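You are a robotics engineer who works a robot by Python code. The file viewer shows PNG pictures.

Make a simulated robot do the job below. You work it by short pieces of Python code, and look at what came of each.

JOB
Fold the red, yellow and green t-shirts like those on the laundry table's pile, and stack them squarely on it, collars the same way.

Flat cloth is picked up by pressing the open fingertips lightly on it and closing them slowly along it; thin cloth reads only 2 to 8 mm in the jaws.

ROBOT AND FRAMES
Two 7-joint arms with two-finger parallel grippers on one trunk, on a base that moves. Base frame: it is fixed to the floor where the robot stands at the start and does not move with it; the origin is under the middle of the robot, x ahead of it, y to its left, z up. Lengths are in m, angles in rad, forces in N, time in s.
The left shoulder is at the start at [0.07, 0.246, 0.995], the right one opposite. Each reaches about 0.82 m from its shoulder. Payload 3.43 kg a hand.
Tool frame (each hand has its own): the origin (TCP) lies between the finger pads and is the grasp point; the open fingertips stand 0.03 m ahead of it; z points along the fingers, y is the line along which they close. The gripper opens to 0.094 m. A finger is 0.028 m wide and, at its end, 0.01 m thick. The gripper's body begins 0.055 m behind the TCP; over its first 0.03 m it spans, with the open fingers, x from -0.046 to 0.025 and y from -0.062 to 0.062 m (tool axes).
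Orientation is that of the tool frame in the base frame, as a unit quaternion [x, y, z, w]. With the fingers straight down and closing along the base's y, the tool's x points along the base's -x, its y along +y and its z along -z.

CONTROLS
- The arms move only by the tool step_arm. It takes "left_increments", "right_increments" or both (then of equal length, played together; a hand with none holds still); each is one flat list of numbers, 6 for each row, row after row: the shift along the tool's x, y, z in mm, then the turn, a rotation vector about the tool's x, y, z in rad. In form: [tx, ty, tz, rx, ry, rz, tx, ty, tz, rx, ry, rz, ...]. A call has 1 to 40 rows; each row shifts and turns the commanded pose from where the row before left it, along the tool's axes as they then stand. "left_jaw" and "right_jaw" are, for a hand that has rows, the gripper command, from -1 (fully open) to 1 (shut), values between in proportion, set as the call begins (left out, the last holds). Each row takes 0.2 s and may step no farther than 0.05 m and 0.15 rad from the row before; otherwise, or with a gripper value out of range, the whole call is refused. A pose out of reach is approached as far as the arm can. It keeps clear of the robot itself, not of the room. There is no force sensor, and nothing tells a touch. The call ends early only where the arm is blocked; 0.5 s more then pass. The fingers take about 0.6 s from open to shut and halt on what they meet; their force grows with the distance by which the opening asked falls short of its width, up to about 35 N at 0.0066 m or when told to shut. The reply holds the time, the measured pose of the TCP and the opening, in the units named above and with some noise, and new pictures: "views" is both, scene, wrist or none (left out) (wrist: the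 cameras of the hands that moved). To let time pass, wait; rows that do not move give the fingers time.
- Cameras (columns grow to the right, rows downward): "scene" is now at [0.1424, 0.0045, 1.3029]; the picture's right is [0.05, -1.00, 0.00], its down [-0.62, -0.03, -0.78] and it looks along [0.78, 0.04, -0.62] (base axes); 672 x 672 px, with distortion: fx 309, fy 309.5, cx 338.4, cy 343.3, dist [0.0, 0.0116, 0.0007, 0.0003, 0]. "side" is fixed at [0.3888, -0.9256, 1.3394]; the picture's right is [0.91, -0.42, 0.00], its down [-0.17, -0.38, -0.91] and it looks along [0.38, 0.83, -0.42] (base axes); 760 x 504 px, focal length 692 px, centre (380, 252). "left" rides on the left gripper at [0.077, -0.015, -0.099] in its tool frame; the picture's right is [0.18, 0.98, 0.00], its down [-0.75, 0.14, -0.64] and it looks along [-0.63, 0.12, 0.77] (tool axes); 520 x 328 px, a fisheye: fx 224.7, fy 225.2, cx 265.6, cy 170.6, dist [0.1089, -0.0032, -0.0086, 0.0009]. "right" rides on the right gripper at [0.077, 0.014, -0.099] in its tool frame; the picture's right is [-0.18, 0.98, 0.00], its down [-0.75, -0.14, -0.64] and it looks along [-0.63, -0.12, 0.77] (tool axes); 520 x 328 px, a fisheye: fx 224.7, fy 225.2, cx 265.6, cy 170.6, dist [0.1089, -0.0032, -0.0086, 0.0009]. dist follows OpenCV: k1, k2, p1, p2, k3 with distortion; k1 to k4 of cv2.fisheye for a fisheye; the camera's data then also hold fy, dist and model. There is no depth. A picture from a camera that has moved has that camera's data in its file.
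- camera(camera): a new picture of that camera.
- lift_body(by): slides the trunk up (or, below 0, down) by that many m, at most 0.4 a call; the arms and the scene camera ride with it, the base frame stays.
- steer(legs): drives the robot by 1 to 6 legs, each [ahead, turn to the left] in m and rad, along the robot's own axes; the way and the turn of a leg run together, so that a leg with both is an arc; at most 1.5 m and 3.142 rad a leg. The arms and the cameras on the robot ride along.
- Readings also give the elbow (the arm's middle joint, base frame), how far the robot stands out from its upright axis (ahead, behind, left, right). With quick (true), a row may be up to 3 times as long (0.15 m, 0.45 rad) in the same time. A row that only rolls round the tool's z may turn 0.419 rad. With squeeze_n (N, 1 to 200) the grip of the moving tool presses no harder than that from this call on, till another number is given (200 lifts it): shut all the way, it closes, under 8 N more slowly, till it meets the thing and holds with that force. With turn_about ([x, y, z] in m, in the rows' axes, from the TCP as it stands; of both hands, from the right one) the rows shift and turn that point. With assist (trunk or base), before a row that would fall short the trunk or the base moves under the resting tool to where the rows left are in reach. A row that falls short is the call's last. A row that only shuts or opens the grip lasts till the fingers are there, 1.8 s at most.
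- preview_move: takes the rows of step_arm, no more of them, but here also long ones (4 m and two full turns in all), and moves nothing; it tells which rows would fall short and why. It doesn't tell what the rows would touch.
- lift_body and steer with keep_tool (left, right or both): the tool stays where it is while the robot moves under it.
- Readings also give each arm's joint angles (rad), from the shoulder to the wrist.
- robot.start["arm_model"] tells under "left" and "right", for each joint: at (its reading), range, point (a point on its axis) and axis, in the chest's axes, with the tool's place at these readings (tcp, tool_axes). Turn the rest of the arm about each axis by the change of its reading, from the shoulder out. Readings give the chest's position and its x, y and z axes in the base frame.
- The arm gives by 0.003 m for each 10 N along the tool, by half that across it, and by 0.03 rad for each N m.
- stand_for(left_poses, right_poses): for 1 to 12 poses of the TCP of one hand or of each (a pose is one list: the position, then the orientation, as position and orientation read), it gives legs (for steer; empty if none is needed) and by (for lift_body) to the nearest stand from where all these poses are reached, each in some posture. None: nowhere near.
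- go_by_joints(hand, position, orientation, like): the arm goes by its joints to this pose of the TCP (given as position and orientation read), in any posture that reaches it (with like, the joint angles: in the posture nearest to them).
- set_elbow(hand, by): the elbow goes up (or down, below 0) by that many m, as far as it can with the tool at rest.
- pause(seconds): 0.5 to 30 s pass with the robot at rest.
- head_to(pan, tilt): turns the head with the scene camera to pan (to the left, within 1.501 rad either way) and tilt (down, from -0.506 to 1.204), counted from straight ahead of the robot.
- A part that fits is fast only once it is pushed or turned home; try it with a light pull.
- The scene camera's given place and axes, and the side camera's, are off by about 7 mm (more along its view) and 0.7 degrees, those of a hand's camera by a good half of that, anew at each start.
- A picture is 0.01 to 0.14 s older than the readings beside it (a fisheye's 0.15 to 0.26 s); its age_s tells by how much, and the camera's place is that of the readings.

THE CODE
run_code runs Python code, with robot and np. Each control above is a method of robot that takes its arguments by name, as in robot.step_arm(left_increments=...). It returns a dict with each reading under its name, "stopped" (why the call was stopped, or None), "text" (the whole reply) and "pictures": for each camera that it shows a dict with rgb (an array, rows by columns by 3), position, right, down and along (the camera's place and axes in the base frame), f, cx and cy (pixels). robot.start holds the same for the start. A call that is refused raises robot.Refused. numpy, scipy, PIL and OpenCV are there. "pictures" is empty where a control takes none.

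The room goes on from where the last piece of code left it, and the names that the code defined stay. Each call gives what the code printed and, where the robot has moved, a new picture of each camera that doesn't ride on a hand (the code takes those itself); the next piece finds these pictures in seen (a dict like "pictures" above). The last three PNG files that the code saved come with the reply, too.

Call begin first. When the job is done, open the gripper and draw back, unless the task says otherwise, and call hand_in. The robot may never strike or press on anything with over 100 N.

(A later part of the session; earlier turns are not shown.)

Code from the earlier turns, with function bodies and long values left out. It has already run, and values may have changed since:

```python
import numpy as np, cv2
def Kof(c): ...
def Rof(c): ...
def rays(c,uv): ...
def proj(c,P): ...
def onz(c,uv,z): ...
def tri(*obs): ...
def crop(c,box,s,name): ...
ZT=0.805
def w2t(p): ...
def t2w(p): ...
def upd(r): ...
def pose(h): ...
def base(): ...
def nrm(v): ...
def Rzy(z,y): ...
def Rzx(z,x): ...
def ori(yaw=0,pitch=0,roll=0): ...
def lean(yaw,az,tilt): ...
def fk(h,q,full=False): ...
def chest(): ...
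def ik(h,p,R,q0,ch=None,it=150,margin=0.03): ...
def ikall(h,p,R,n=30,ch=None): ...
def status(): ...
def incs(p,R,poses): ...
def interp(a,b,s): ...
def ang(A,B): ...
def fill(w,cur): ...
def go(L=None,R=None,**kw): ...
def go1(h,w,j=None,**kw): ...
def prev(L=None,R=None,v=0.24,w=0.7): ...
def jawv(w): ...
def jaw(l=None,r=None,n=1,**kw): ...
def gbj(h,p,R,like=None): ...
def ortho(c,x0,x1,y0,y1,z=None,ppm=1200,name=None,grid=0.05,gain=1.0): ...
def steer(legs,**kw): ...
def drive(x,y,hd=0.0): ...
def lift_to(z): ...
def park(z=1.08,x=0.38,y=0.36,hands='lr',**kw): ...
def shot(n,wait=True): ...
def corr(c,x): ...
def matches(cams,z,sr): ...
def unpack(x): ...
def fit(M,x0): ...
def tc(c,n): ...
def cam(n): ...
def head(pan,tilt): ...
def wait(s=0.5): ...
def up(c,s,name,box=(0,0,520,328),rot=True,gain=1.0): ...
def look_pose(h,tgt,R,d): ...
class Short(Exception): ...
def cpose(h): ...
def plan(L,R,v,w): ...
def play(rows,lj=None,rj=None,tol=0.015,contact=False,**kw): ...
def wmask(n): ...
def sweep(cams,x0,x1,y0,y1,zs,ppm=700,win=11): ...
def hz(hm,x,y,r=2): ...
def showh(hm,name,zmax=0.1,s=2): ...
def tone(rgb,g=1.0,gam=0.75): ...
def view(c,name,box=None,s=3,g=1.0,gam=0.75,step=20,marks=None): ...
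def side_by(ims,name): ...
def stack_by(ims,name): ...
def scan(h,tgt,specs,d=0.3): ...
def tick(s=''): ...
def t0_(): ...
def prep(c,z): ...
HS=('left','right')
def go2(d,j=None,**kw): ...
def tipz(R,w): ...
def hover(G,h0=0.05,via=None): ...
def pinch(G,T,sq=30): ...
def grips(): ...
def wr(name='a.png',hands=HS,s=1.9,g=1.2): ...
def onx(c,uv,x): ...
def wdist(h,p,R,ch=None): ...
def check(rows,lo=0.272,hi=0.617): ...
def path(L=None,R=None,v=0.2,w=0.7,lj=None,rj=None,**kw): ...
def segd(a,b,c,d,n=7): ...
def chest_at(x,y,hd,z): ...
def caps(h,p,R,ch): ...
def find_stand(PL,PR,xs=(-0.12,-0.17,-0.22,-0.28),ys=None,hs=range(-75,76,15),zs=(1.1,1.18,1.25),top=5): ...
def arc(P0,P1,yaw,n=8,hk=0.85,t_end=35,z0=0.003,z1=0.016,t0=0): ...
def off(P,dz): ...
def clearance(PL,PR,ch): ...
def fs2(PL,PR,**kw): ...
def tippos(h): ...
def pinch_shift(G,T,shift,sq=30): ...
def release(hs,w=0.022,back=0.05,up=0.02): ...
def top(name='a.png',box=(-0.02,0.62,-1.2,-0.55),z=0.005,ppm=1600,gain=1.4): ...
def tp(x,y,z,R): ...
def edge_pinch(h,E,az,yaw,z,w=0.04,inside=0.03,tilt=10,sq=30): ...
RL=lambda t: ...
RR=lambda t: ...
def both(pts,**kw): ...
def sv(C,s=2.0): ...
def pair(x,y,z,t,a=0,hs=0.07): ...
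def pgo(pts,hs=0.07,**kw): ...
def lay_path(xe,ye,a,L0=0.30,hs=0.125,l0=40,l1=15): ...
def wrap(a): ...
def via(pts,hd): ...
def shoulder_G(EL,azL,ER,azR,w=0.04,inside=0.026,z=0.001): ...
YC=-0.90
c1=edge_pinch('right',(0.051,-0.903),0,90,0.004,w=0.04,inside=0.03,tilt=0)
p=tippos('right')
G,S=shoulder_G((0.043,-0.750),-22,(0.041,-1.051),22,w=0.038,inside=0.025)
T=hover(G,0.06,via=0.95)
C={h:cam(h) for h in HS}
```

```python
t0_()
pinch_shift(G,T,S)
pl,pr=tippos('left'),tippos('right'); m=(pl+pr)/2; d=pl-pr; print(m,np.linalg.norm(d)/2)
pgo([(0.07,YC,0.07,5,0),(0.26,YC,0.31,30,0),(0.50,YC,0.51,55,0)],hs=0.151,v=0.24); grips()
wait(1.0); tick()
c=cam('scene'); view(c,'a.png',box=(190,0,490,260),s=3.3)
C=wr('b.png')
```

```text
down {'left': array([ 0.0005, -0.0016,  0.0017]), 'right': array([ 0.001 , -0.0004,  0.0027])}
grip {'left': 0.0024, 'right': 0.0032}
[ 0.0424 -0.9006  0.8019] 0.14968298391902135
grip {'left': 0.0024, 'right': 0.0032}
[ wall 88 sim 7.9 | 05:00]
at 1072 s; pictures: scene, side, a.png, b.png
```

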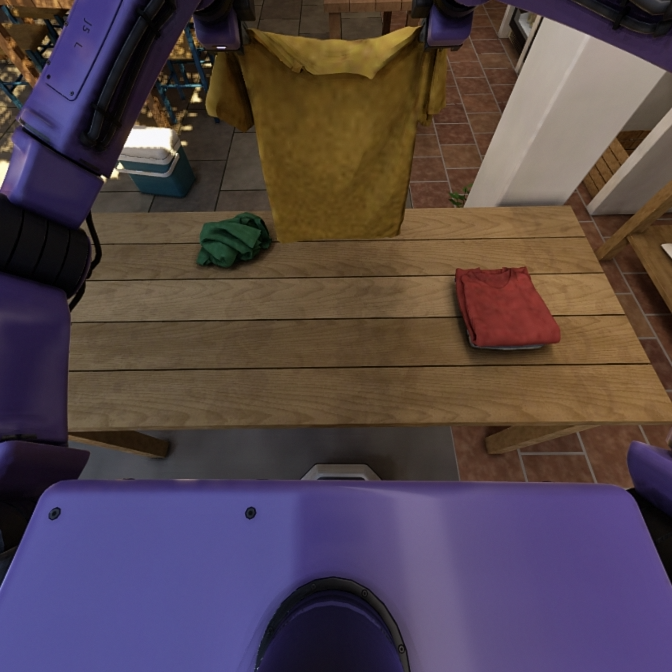

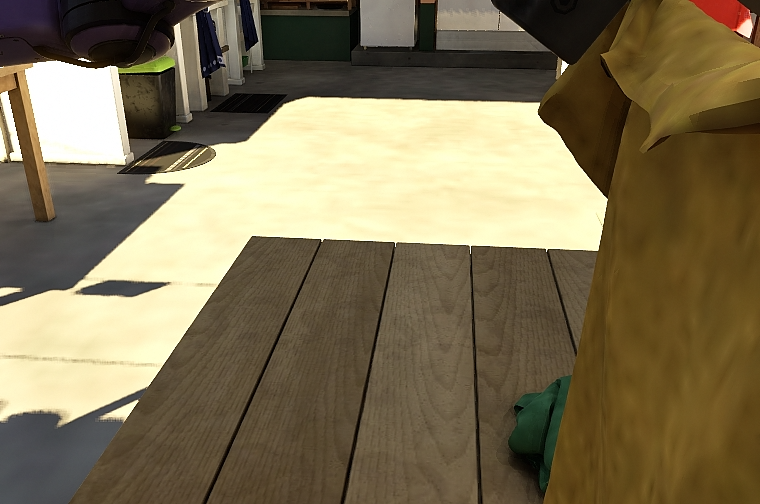

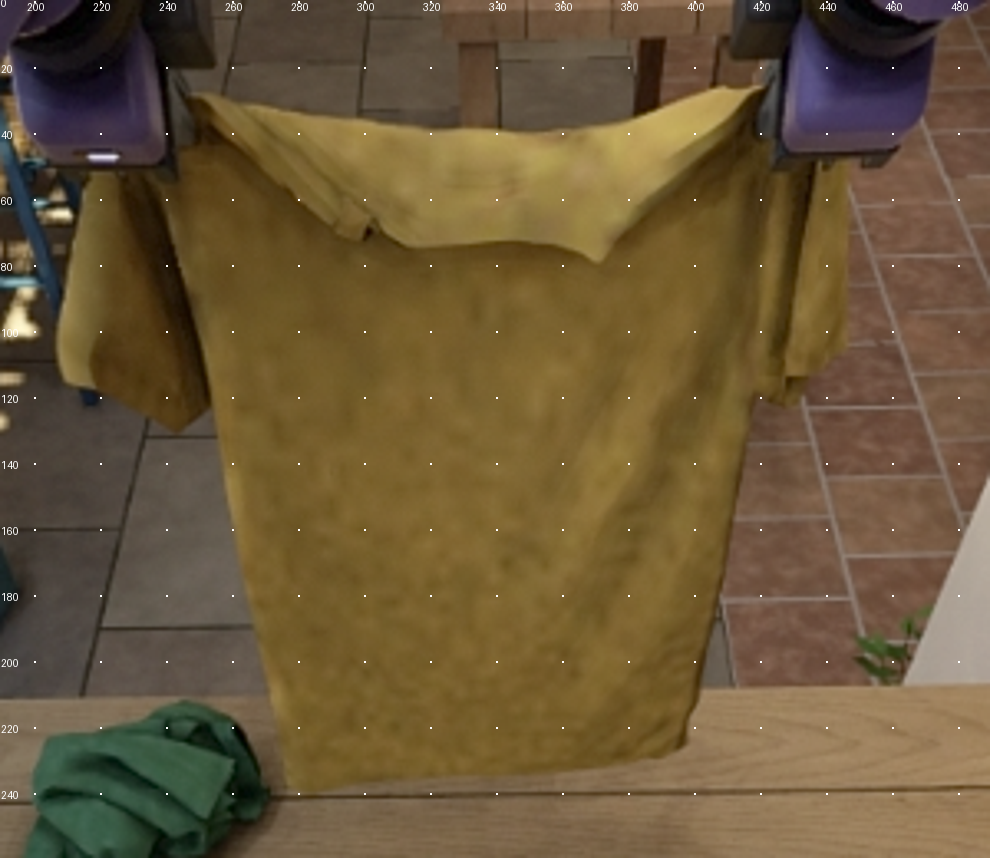

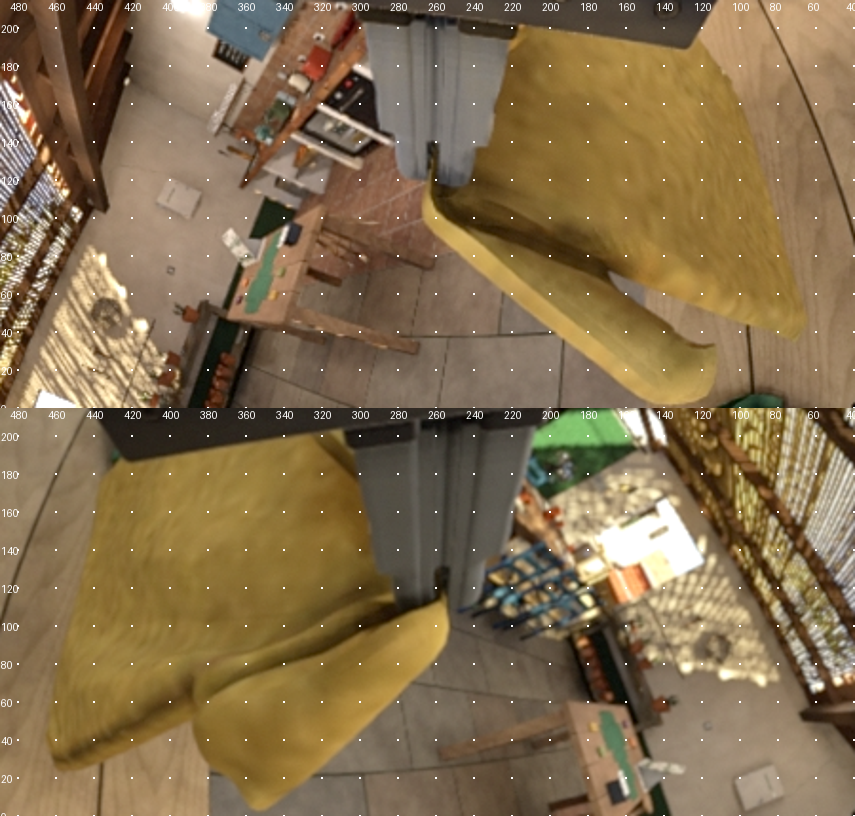

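```python
t0_()
pgo([(0.575,YC,0.49,60,0),(0.555,YC,0.42,58,0),(0.29,YC,0.17,45,0),(0.21,YC,0.125,45,0)],hs=0.152,v=0.22)
grips(); tick()
c1=cam('scene'); view(c1,'a.png',box=(190,190,490,420),s=3.3)
C=wr('b.png')
```

```text
REACH right [0.592 0.618 0.603 0.591 0.562 0.535 0.508 0.483 0.459 0.436 0.416 0.397 0.381 0.364 0.347 0.333]
Traceback (most recent call last):
  File "code146", line 2, in <module>
    pgo([(0.575,YC,0.49,60,0),(0.555,YC,0.42,58,0),(0.29,YC,0.17,45,0),(0.21,YC,0.125,45,0)],hs=0.152,v=0.22)
    ~~~^^^^^^^^^^^^^^^^^^^^^^^^^^^^^^^^^^^^^^^^^^^^^^^^^^^^^^^^^^^^^^^^^^^^^^^^^^^^^^^^^^^^^^^^^^^^^^^^^^^^^^
Short
at 1072 s; pictures: none, as the robot has not moved
```

```python
t0_()
pgo([(0.56,YC,0.49,60,0),(0.54,YC,0.42,58,0),(0.29,YC,0.17,45,0),(0.21,YC,0.125,45,0)],hs=0.152,v=0.22)
grips(); tick()
c1=cam('scene'); view(c1,'a.png',box=(190,190,490,420),s=3.3)
C=wr('b.png')
```

```text
grip {'left': 0.0024, 'right': 0.0032}
[ wall 49 sim 6.6 | 05:01]
at 1078 s; pictures: scene, side, a.png, b.png
```

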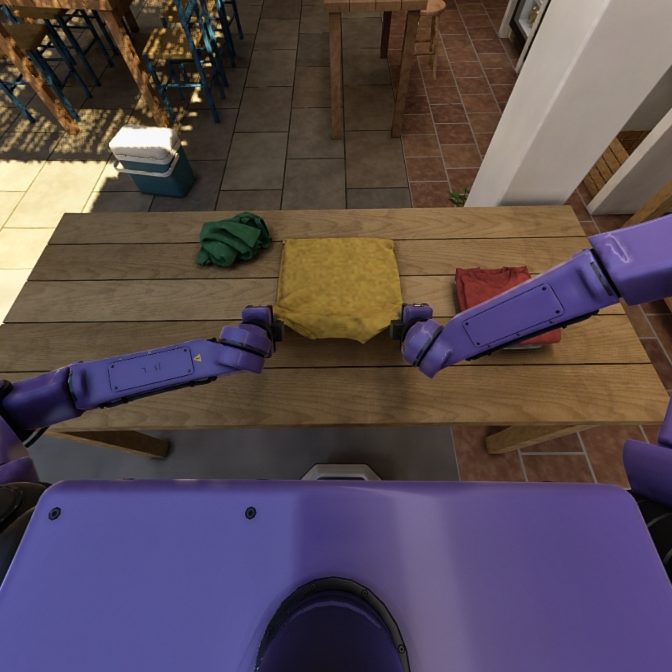

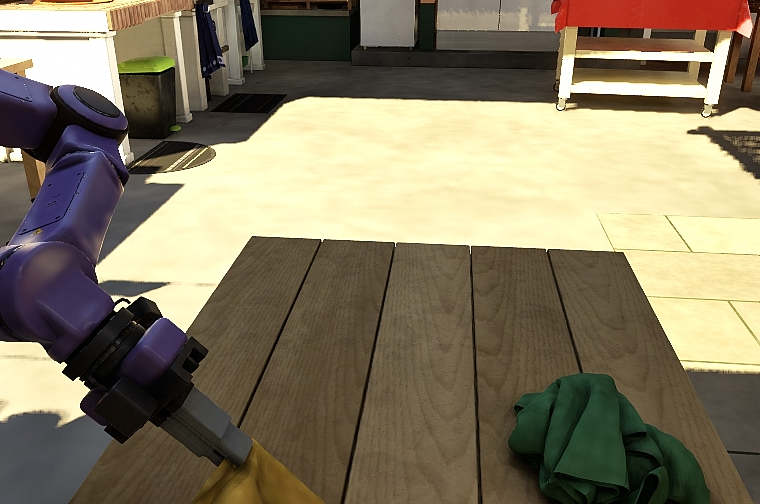

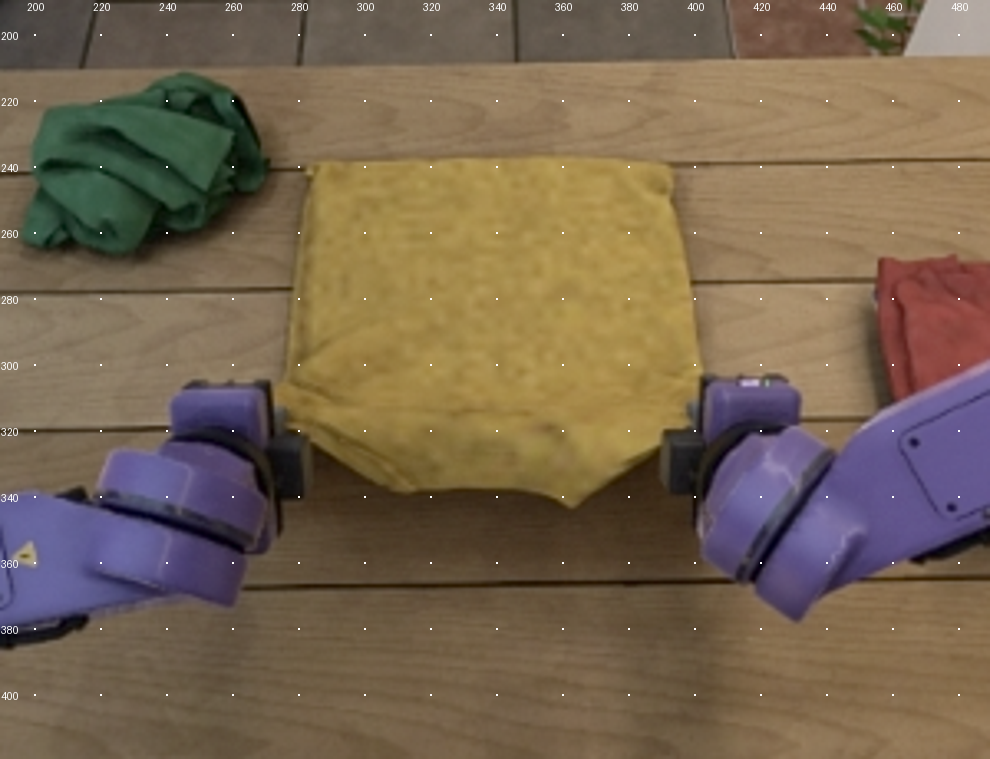

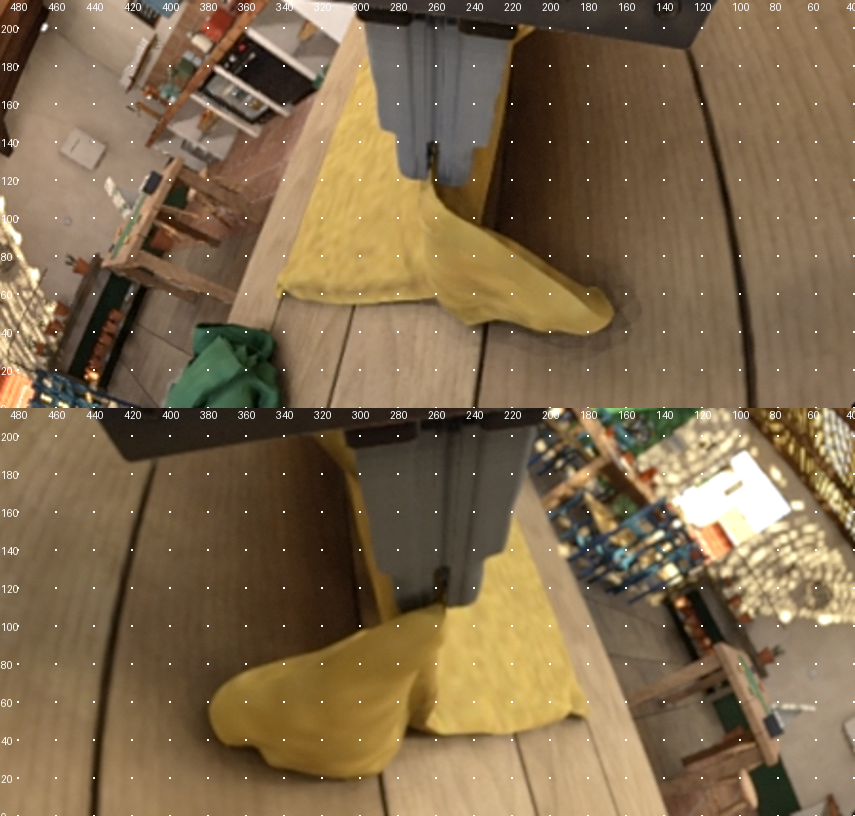

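```python
t0_()
A=[pair(0.21,YC,0.10,45,0,hs=0.15),pair(0.205,YC,0.09,45,0,hs=0.115),pair(0.15,YC,0.07,40,0,hs=0.112)]
path(L=[a[0] for a in A],R=[a[1] for a in A],v=0.15)
grips(); tick()
c1=cam('scene'); view(c1,'a.png',box=(190,190,490,420),s=3.3)
C=wr('b.png')
```

```text
grip {'left': 0.0024, 'right': 0.0032}
[ wall 19 sim 2.6 | 05:02]
at 1080 s; pictures: scene, side, a.png, b.png
```

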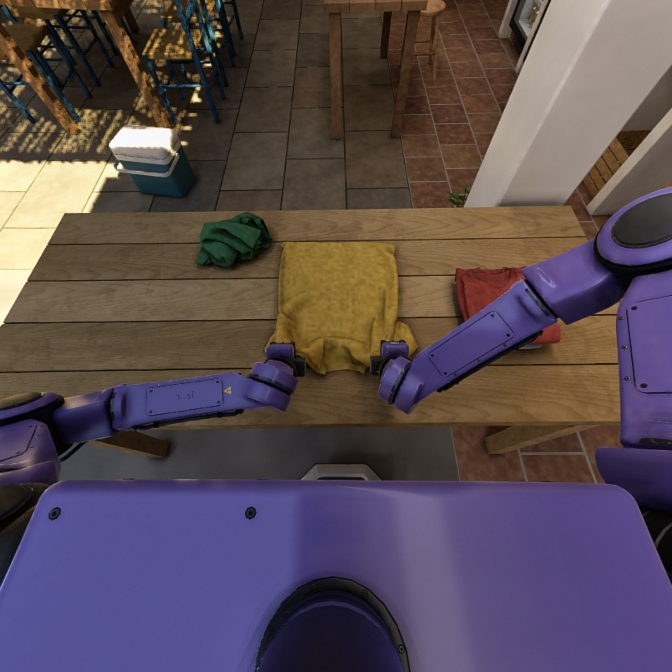

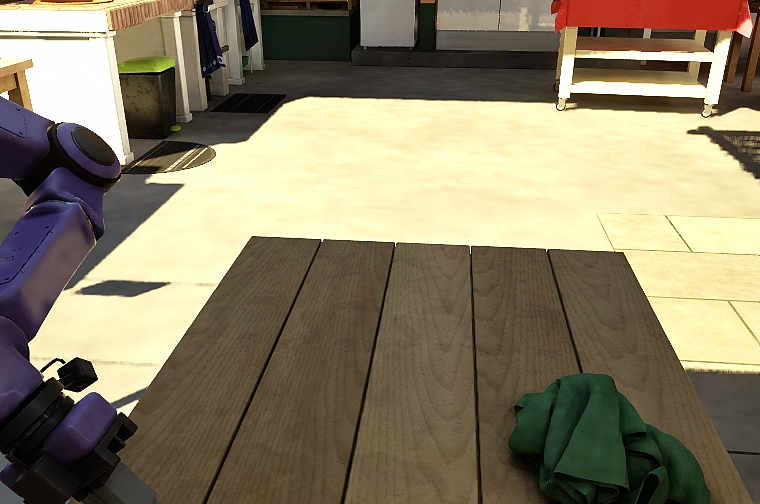

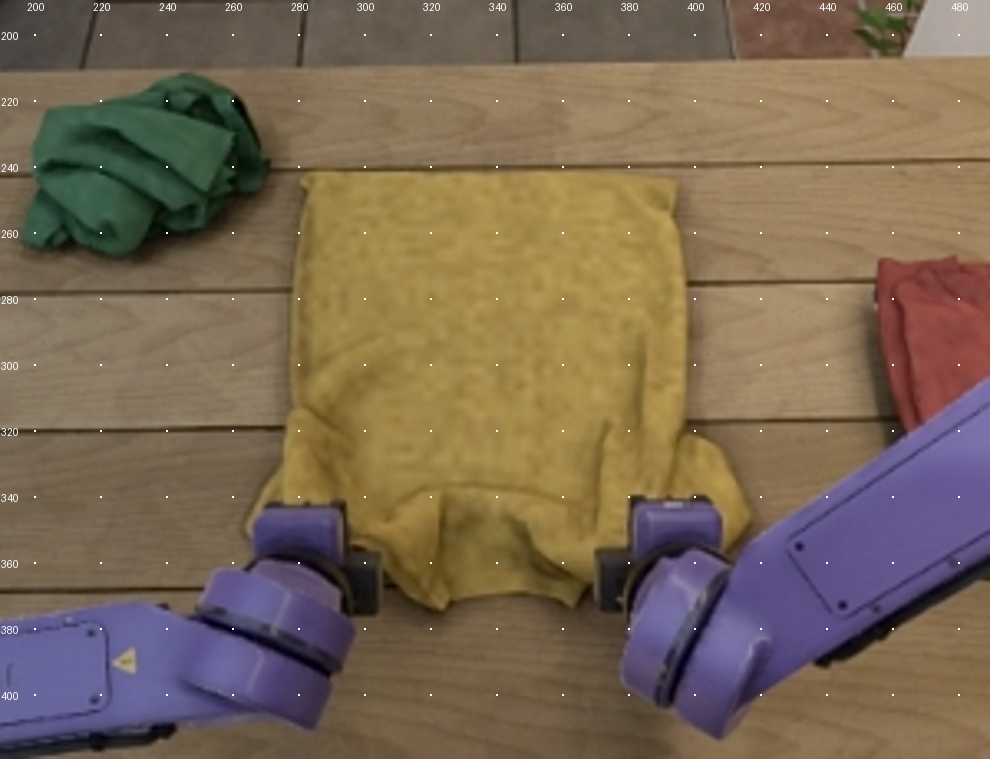

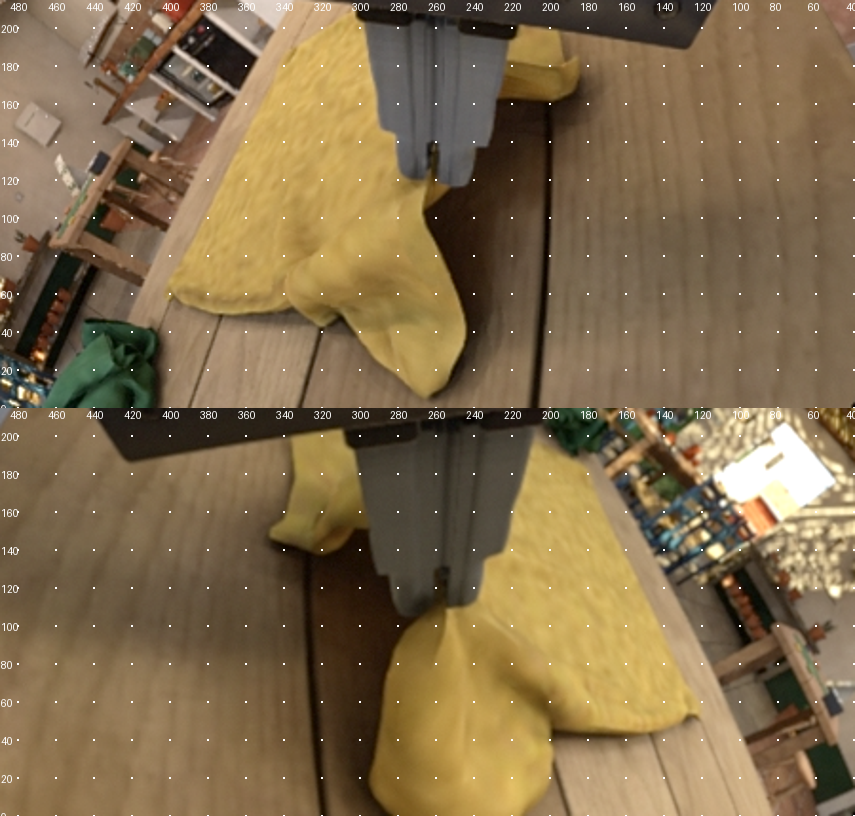

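```python
t0_()
A=[pair(0.11,YC,0.045,38,0,hs=0.115),pair(0.09,YC,0.035,35,0,hs=0.148),pair(0.072,YC,0.025,35,0,hs=0.153)]
path(L=[a[0] for a in A],R=[a[1] for a in A],v=0.15)
grips(); tick()
c1=cam('scene'); view(c1,'a.png',box=(190,220,490,450),s=3.3)
C=wr('b.png')
```

```text
grip {'left': 0.0024, 'right': 0.0032}
[ wall 13 sim 2.1 | 05:03]
at 1082 s; pictures: scene, side, a.png, b.png
```

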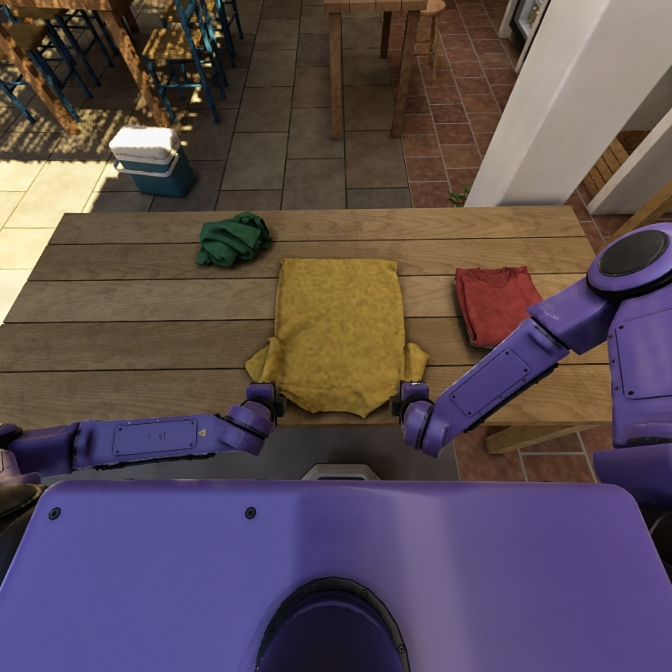

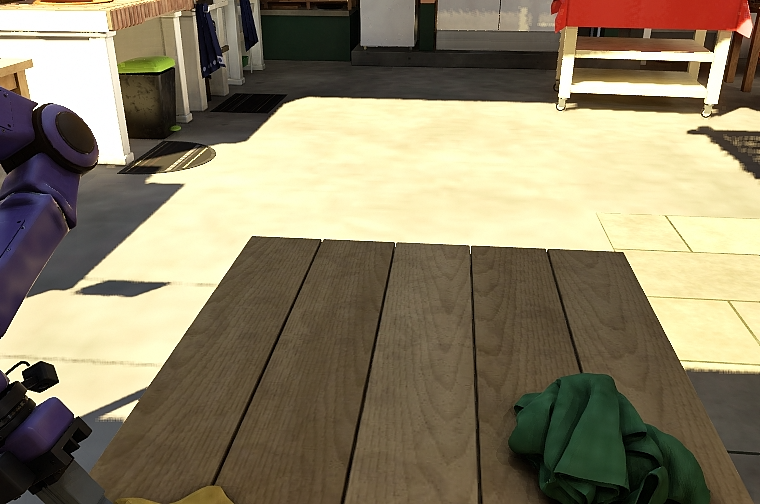

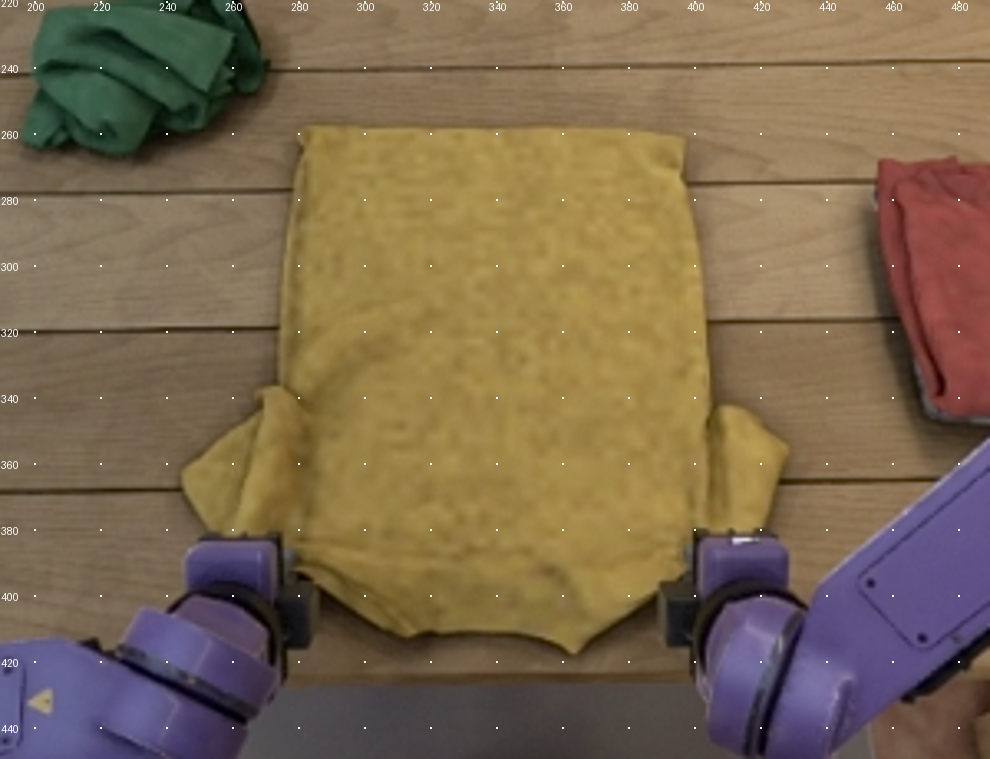

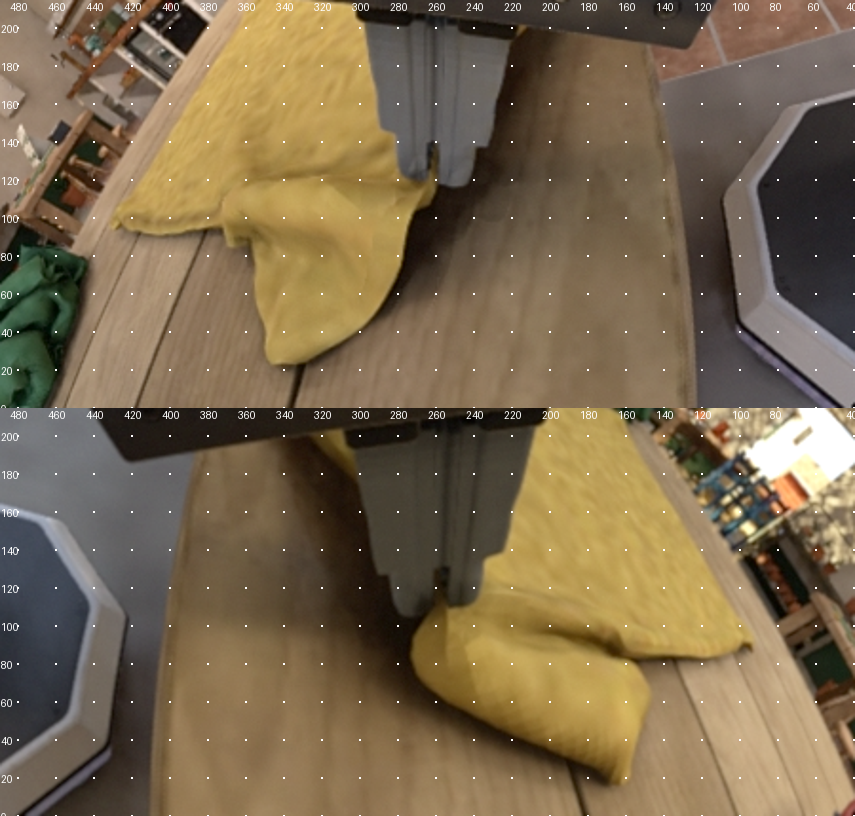

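```python
t0_()
pgo([(0.072,YC,0.018,35,0)],hs=0.153,v=0.1)
jaw(l=jawv(0.025),r=jawv(0.025),n=3)
def leave(YC):
    path(L=[([0.05,YC+0.153,0.88],lean(-90,0,25)),([0.08,YC+0.153,0.905],lean(-90,0,12)),([0.16,YC+0.33,1.0],lean(-90,0,0))],R=[([0.05,YC-0.153,0.88],lean(90,0,25)),([0.08,YC-0.153,0.905],lean(90,0,12)),([0.16,YC-0.33,1.0],lean(90,0,0))],v=0.2)
leave(YC)
tick()
c=top('a.png',box=(-0.03,0.6,-1.22,-0.57))
```

```text
[ wall 31 sim 5.0 | 05:04]
at 1087 s; pictures: scene, side, a.png
```

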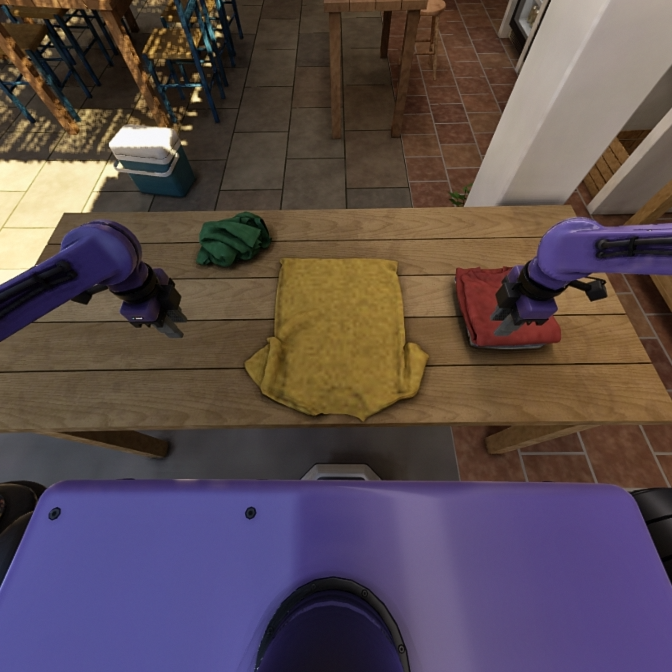

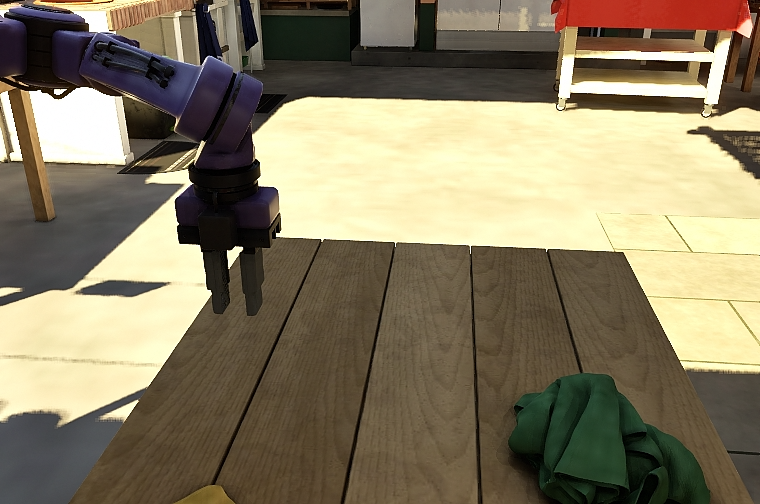

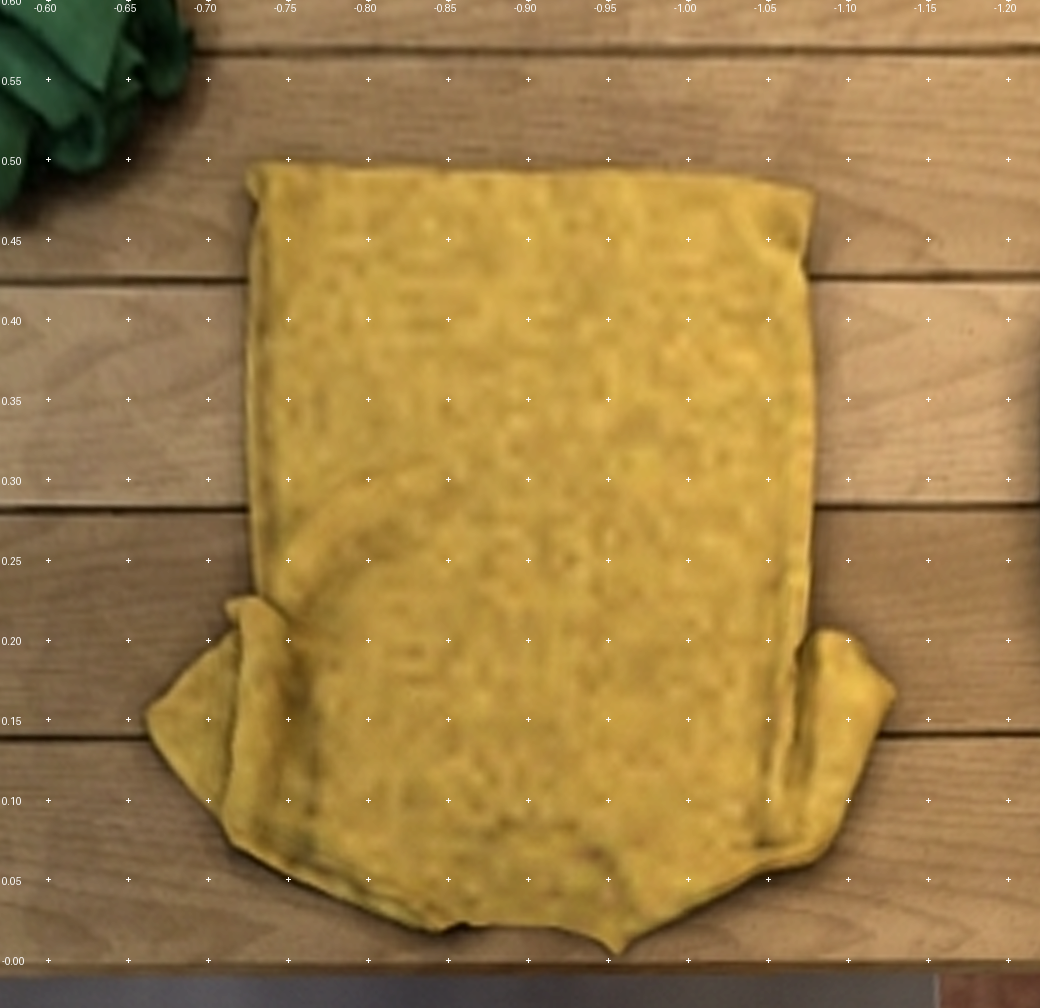

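```python
t0_()
Yc=-0.902
path(L=[([0.17,-0.70,0.93],lean(-50,0,0))],R=[([0.16,-1.09,0.92],lean(50,0,0))],lj=-1,rj=-1,v=0.24); wait()
C={h:cam(h) for h in HS}
stack_by([view(C[h],None,s=2.2) for h in HS],'a.png')
go1('right',([0.13,-1.11,0.89],lean(60,60,35)),v=0.2); wait(); c2=cam('right'); view(c2,'b.png',s=2.2)
status(); tick()
```

```text
L [ 0.1708 -0.6993  0.9294] z [-0.01  0.01 -1.  ] y [ 0.76  0.64 -0.  ] grip 0.0942 q [ 0.95  0.93  1.88  1.94 -1.4  -1.83  0.68] elb [-0.04 -0.44  1.15]
R [ 0.1283 -1.1097  0.8922] z [ 0.29  0.5  -0.82] y [-0.86  0.5   0.  ] grip 0.0941 q [ 2.13  0.28 -0.05  2.12 -1.41  0.6  -0.23] elb [ 0.04 -1.23  1.38]
base [-0.2773 -0.8995 -0.012 ] chest z 1.258 t 1091.1
[ wall 11 sim 4.3 | 05:04]
at 1091 s; pictures: scene, side, a.png, b.png
```

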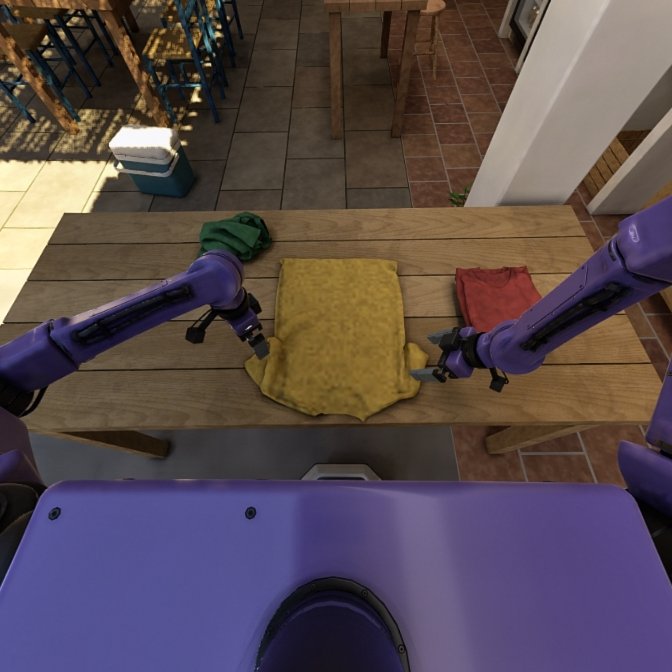

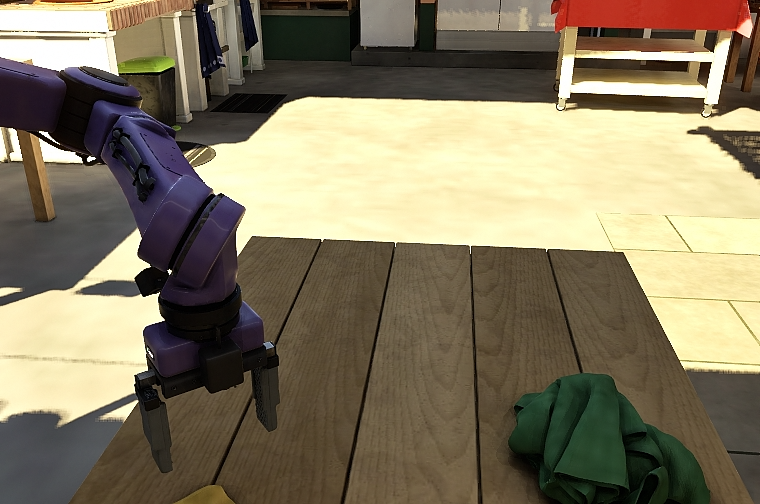

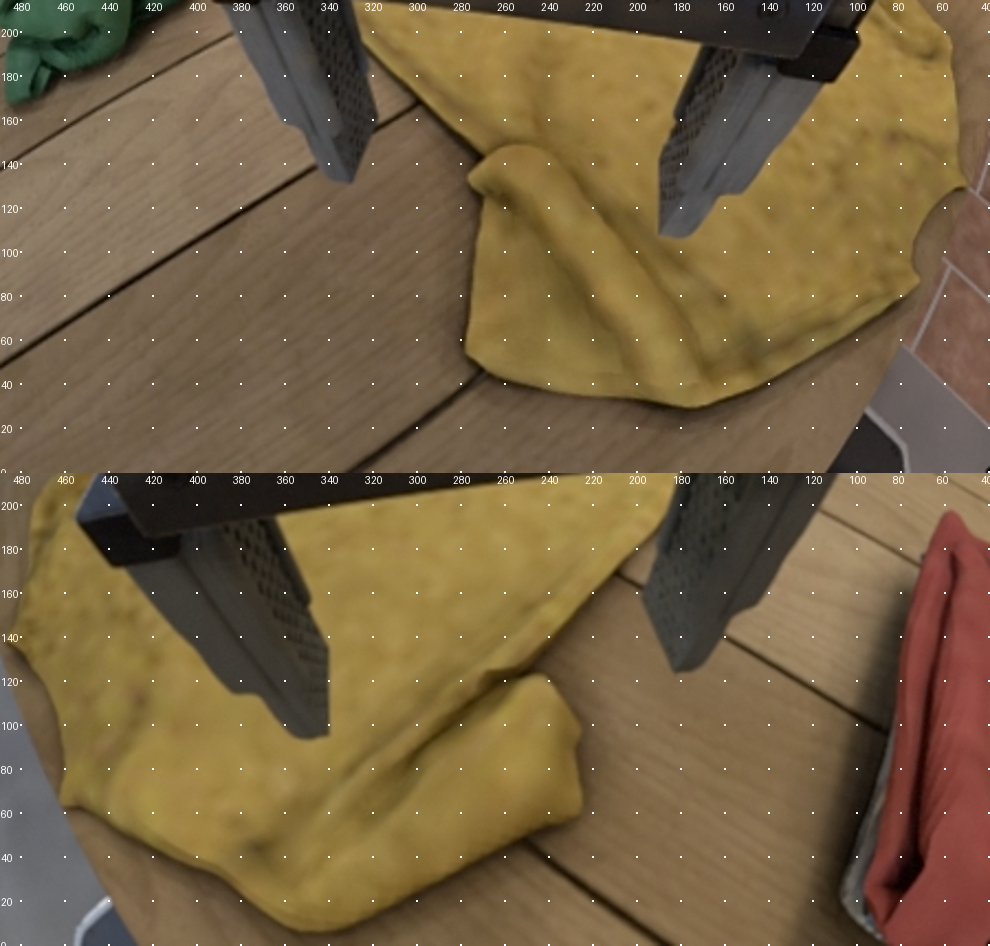

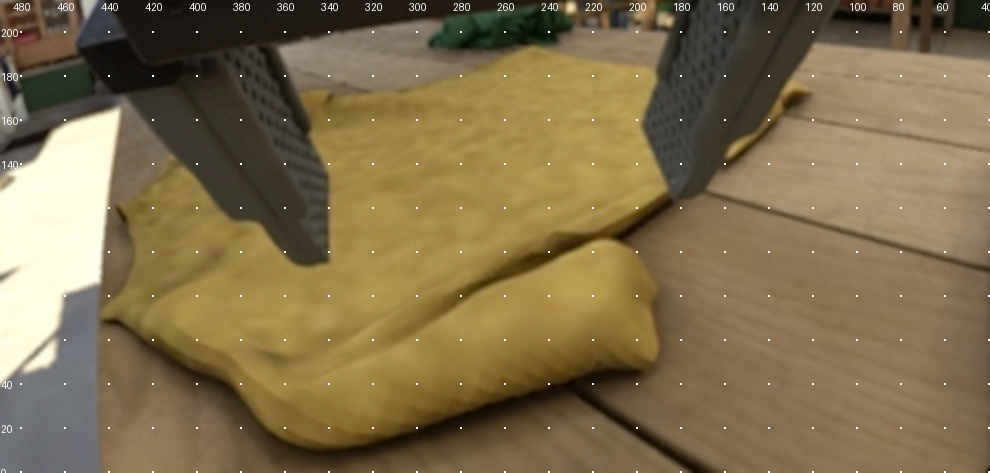

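```python
t0_()
AR=arc((0.135,-1.150),(0.135,-0.862),0,hk=0.75,z1=0.02); AL=arc((0.135,-0.654),(0.135,-0.942),0,hk=0.75,z1=0.026)
ch=chest()
print('R',clearance([(np.array([0.135,-0.654,0.835]),ori(0,0,0))]*len(AR),AR,ch),'L',clearance(AL,[None]*len(AL),ch))
go1('right',([0.16,-1.11,0.94],lean(20,0,0)),v=0.24)
G={'left':(0.150,-0.667,ori(0,0,0),0.044,-0.0003),'right':(0.160,-1.123,ori(0,0,0),0.044,-0.0003)}
T=hover(G,0.06); wait()
C={h:cam(h) for h in HS}
stack_by([view(C[h],None,s=2.2,marks=[np.r_[T[h][:2]+[0,k],ZT+0.003] for k in(-0.022,0,0.022)]) for h in HS],'a.png')
status(); tick()
```

```text
R (np.float64(-0.021792045430153506), np.float64(-0.016847262394463138)) L (np.float64(0.07949907091089096), np.float64(-0.013270209112351106))
L [ 0.1505 -0.6693  0.8791] z [ 0. -0. -1.] y [ 0.01  1.   -0.  ] grip 0.0442 q [ 0.85  1.03  1.84  1.95 -1.55 -1.64  1.41] elb [-0.07 -0.42  1.15]
R [ 0.162  -1.1236  0.8804] z [ 0. -0. -1.] y [ 0.  1. -0.] grip 0.0435 q [ 2.11  0.15  0.17  1.89 -0.69 -0.37  0.8 ] elb [ 0.05 -1.19  1.38]
base [-0.2773 -0.8995 -0.012 ] chest z 1.2583 t 1096.7
[ wall 9 sim 5.6 | 05:05]
at 1097 s; pictures: scene, side, a.png
```

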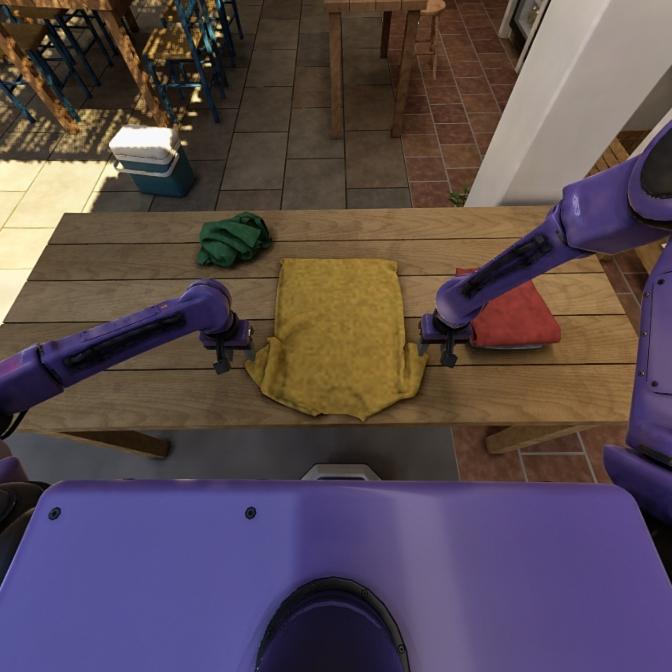

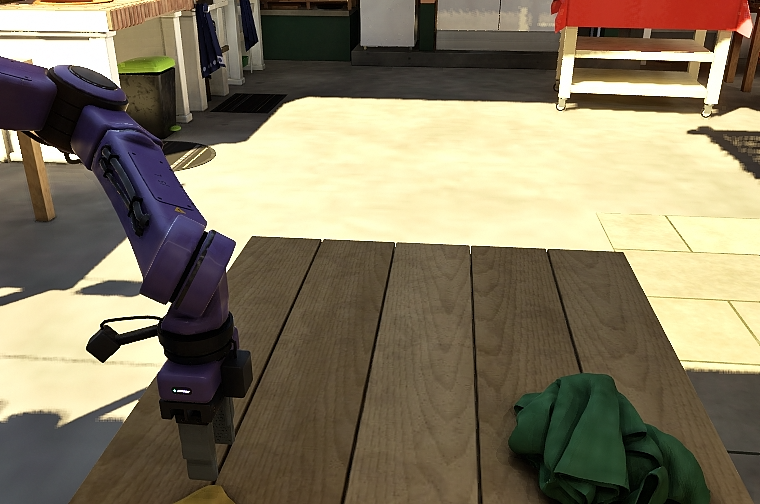

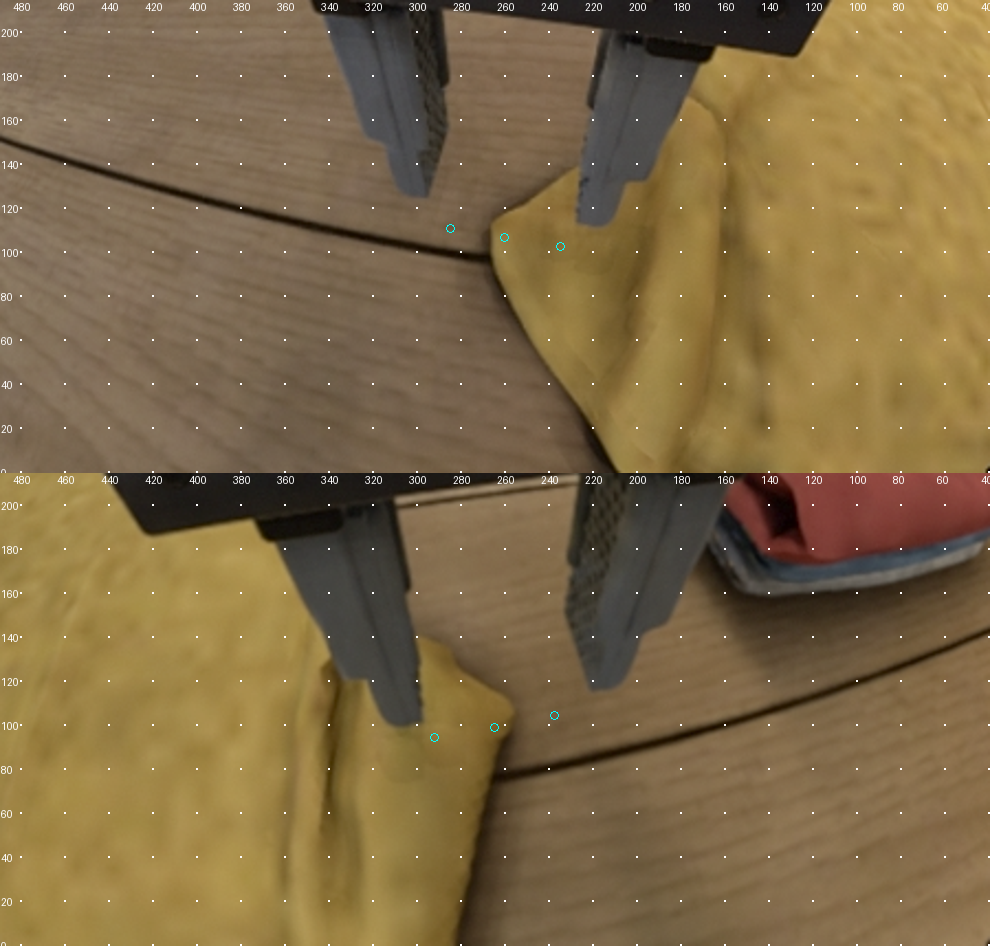

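```python
t0_()
pinch_shift(G,T,{'left':(0,-0.008),'right':(0,0.008)})
print(tippos('left'),tippos('right'))
path(L=[tp(0.145,-0.668,0.02,lean(0,-90,10)),tp(0.128,-0.650,0.015,lean(0,-90,25))],R=[tp(0.15,-1.13,0.02,lean(0,90,10)),tp(0.126,-1.154,0.015,lean(0,90,25))],v=0.08)
grips()
jaw(l=jawv(0.024),r=jawv(0.024),n=3)
path(L=[tp(0.128,-0.625,0.05,lean(0,-90,20)),([0.13,-0.58,0.98],ori(0,0,0))],R=[tp(0.126,-1.175,0.06,lean(0,90,15)),([0.12,-1.22,1.0],ori(0,0,0))],v=0.2)
c=top('a.png',box=(-0.03,0.6,-1.22,-0.57)); tick()
print('R'); fs2([None]*len(AR),AR,xs=(-0.15,-0.21,-0.27),ys=np.arange(-1.05,-0.7,0.04),hs=(0,),zs=(1.2,1.26),top=3)
print('L'); fs2(AL,[None]*len(AL),xs=(-0.15,-0.21,-0.27),ys=np.arange(-1.1,-0.7,0.04),hs=(0,),zs=(1.2,1.26),top=3)
```

```text
down {'left': array([-0.0018,  0.0012,  0.0034]), 'right': array([-0.002 ,  0.0011,  0.004 ])}
grip {'left': 0.0023, 'right': 0.0028}
[ 0.1492 -0.674   0.8032] [ 0.1577 -1.1122  0.8033]
grip {'left': 0.0023, 'right': 0.0028}
[ wall 50 sim 7.0 | 05:06]
R
   [0.114, 0.114, 0.077, -0.27, -0.73, 0.0, 1.26]
   [0.114, 0.114, 0.057, -0.27, -0.77, 0.0, 1.26]
   [0.11, 0.11, 0.067, -0.27, -0.73, 0.0, 1.2]
L
   [0.117, 0.117, 0.082, -0.27, -1.1, 0.0, 1.26]
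   [0.113, 0.113, 0.071, -0.27, -1.06, 0.0, 1.26]
   [0.113, 0.113, 0.051, -0.27, -1.02, 0.0, 1.26]
at 1104 s; pictures: scene, side, a.png
```

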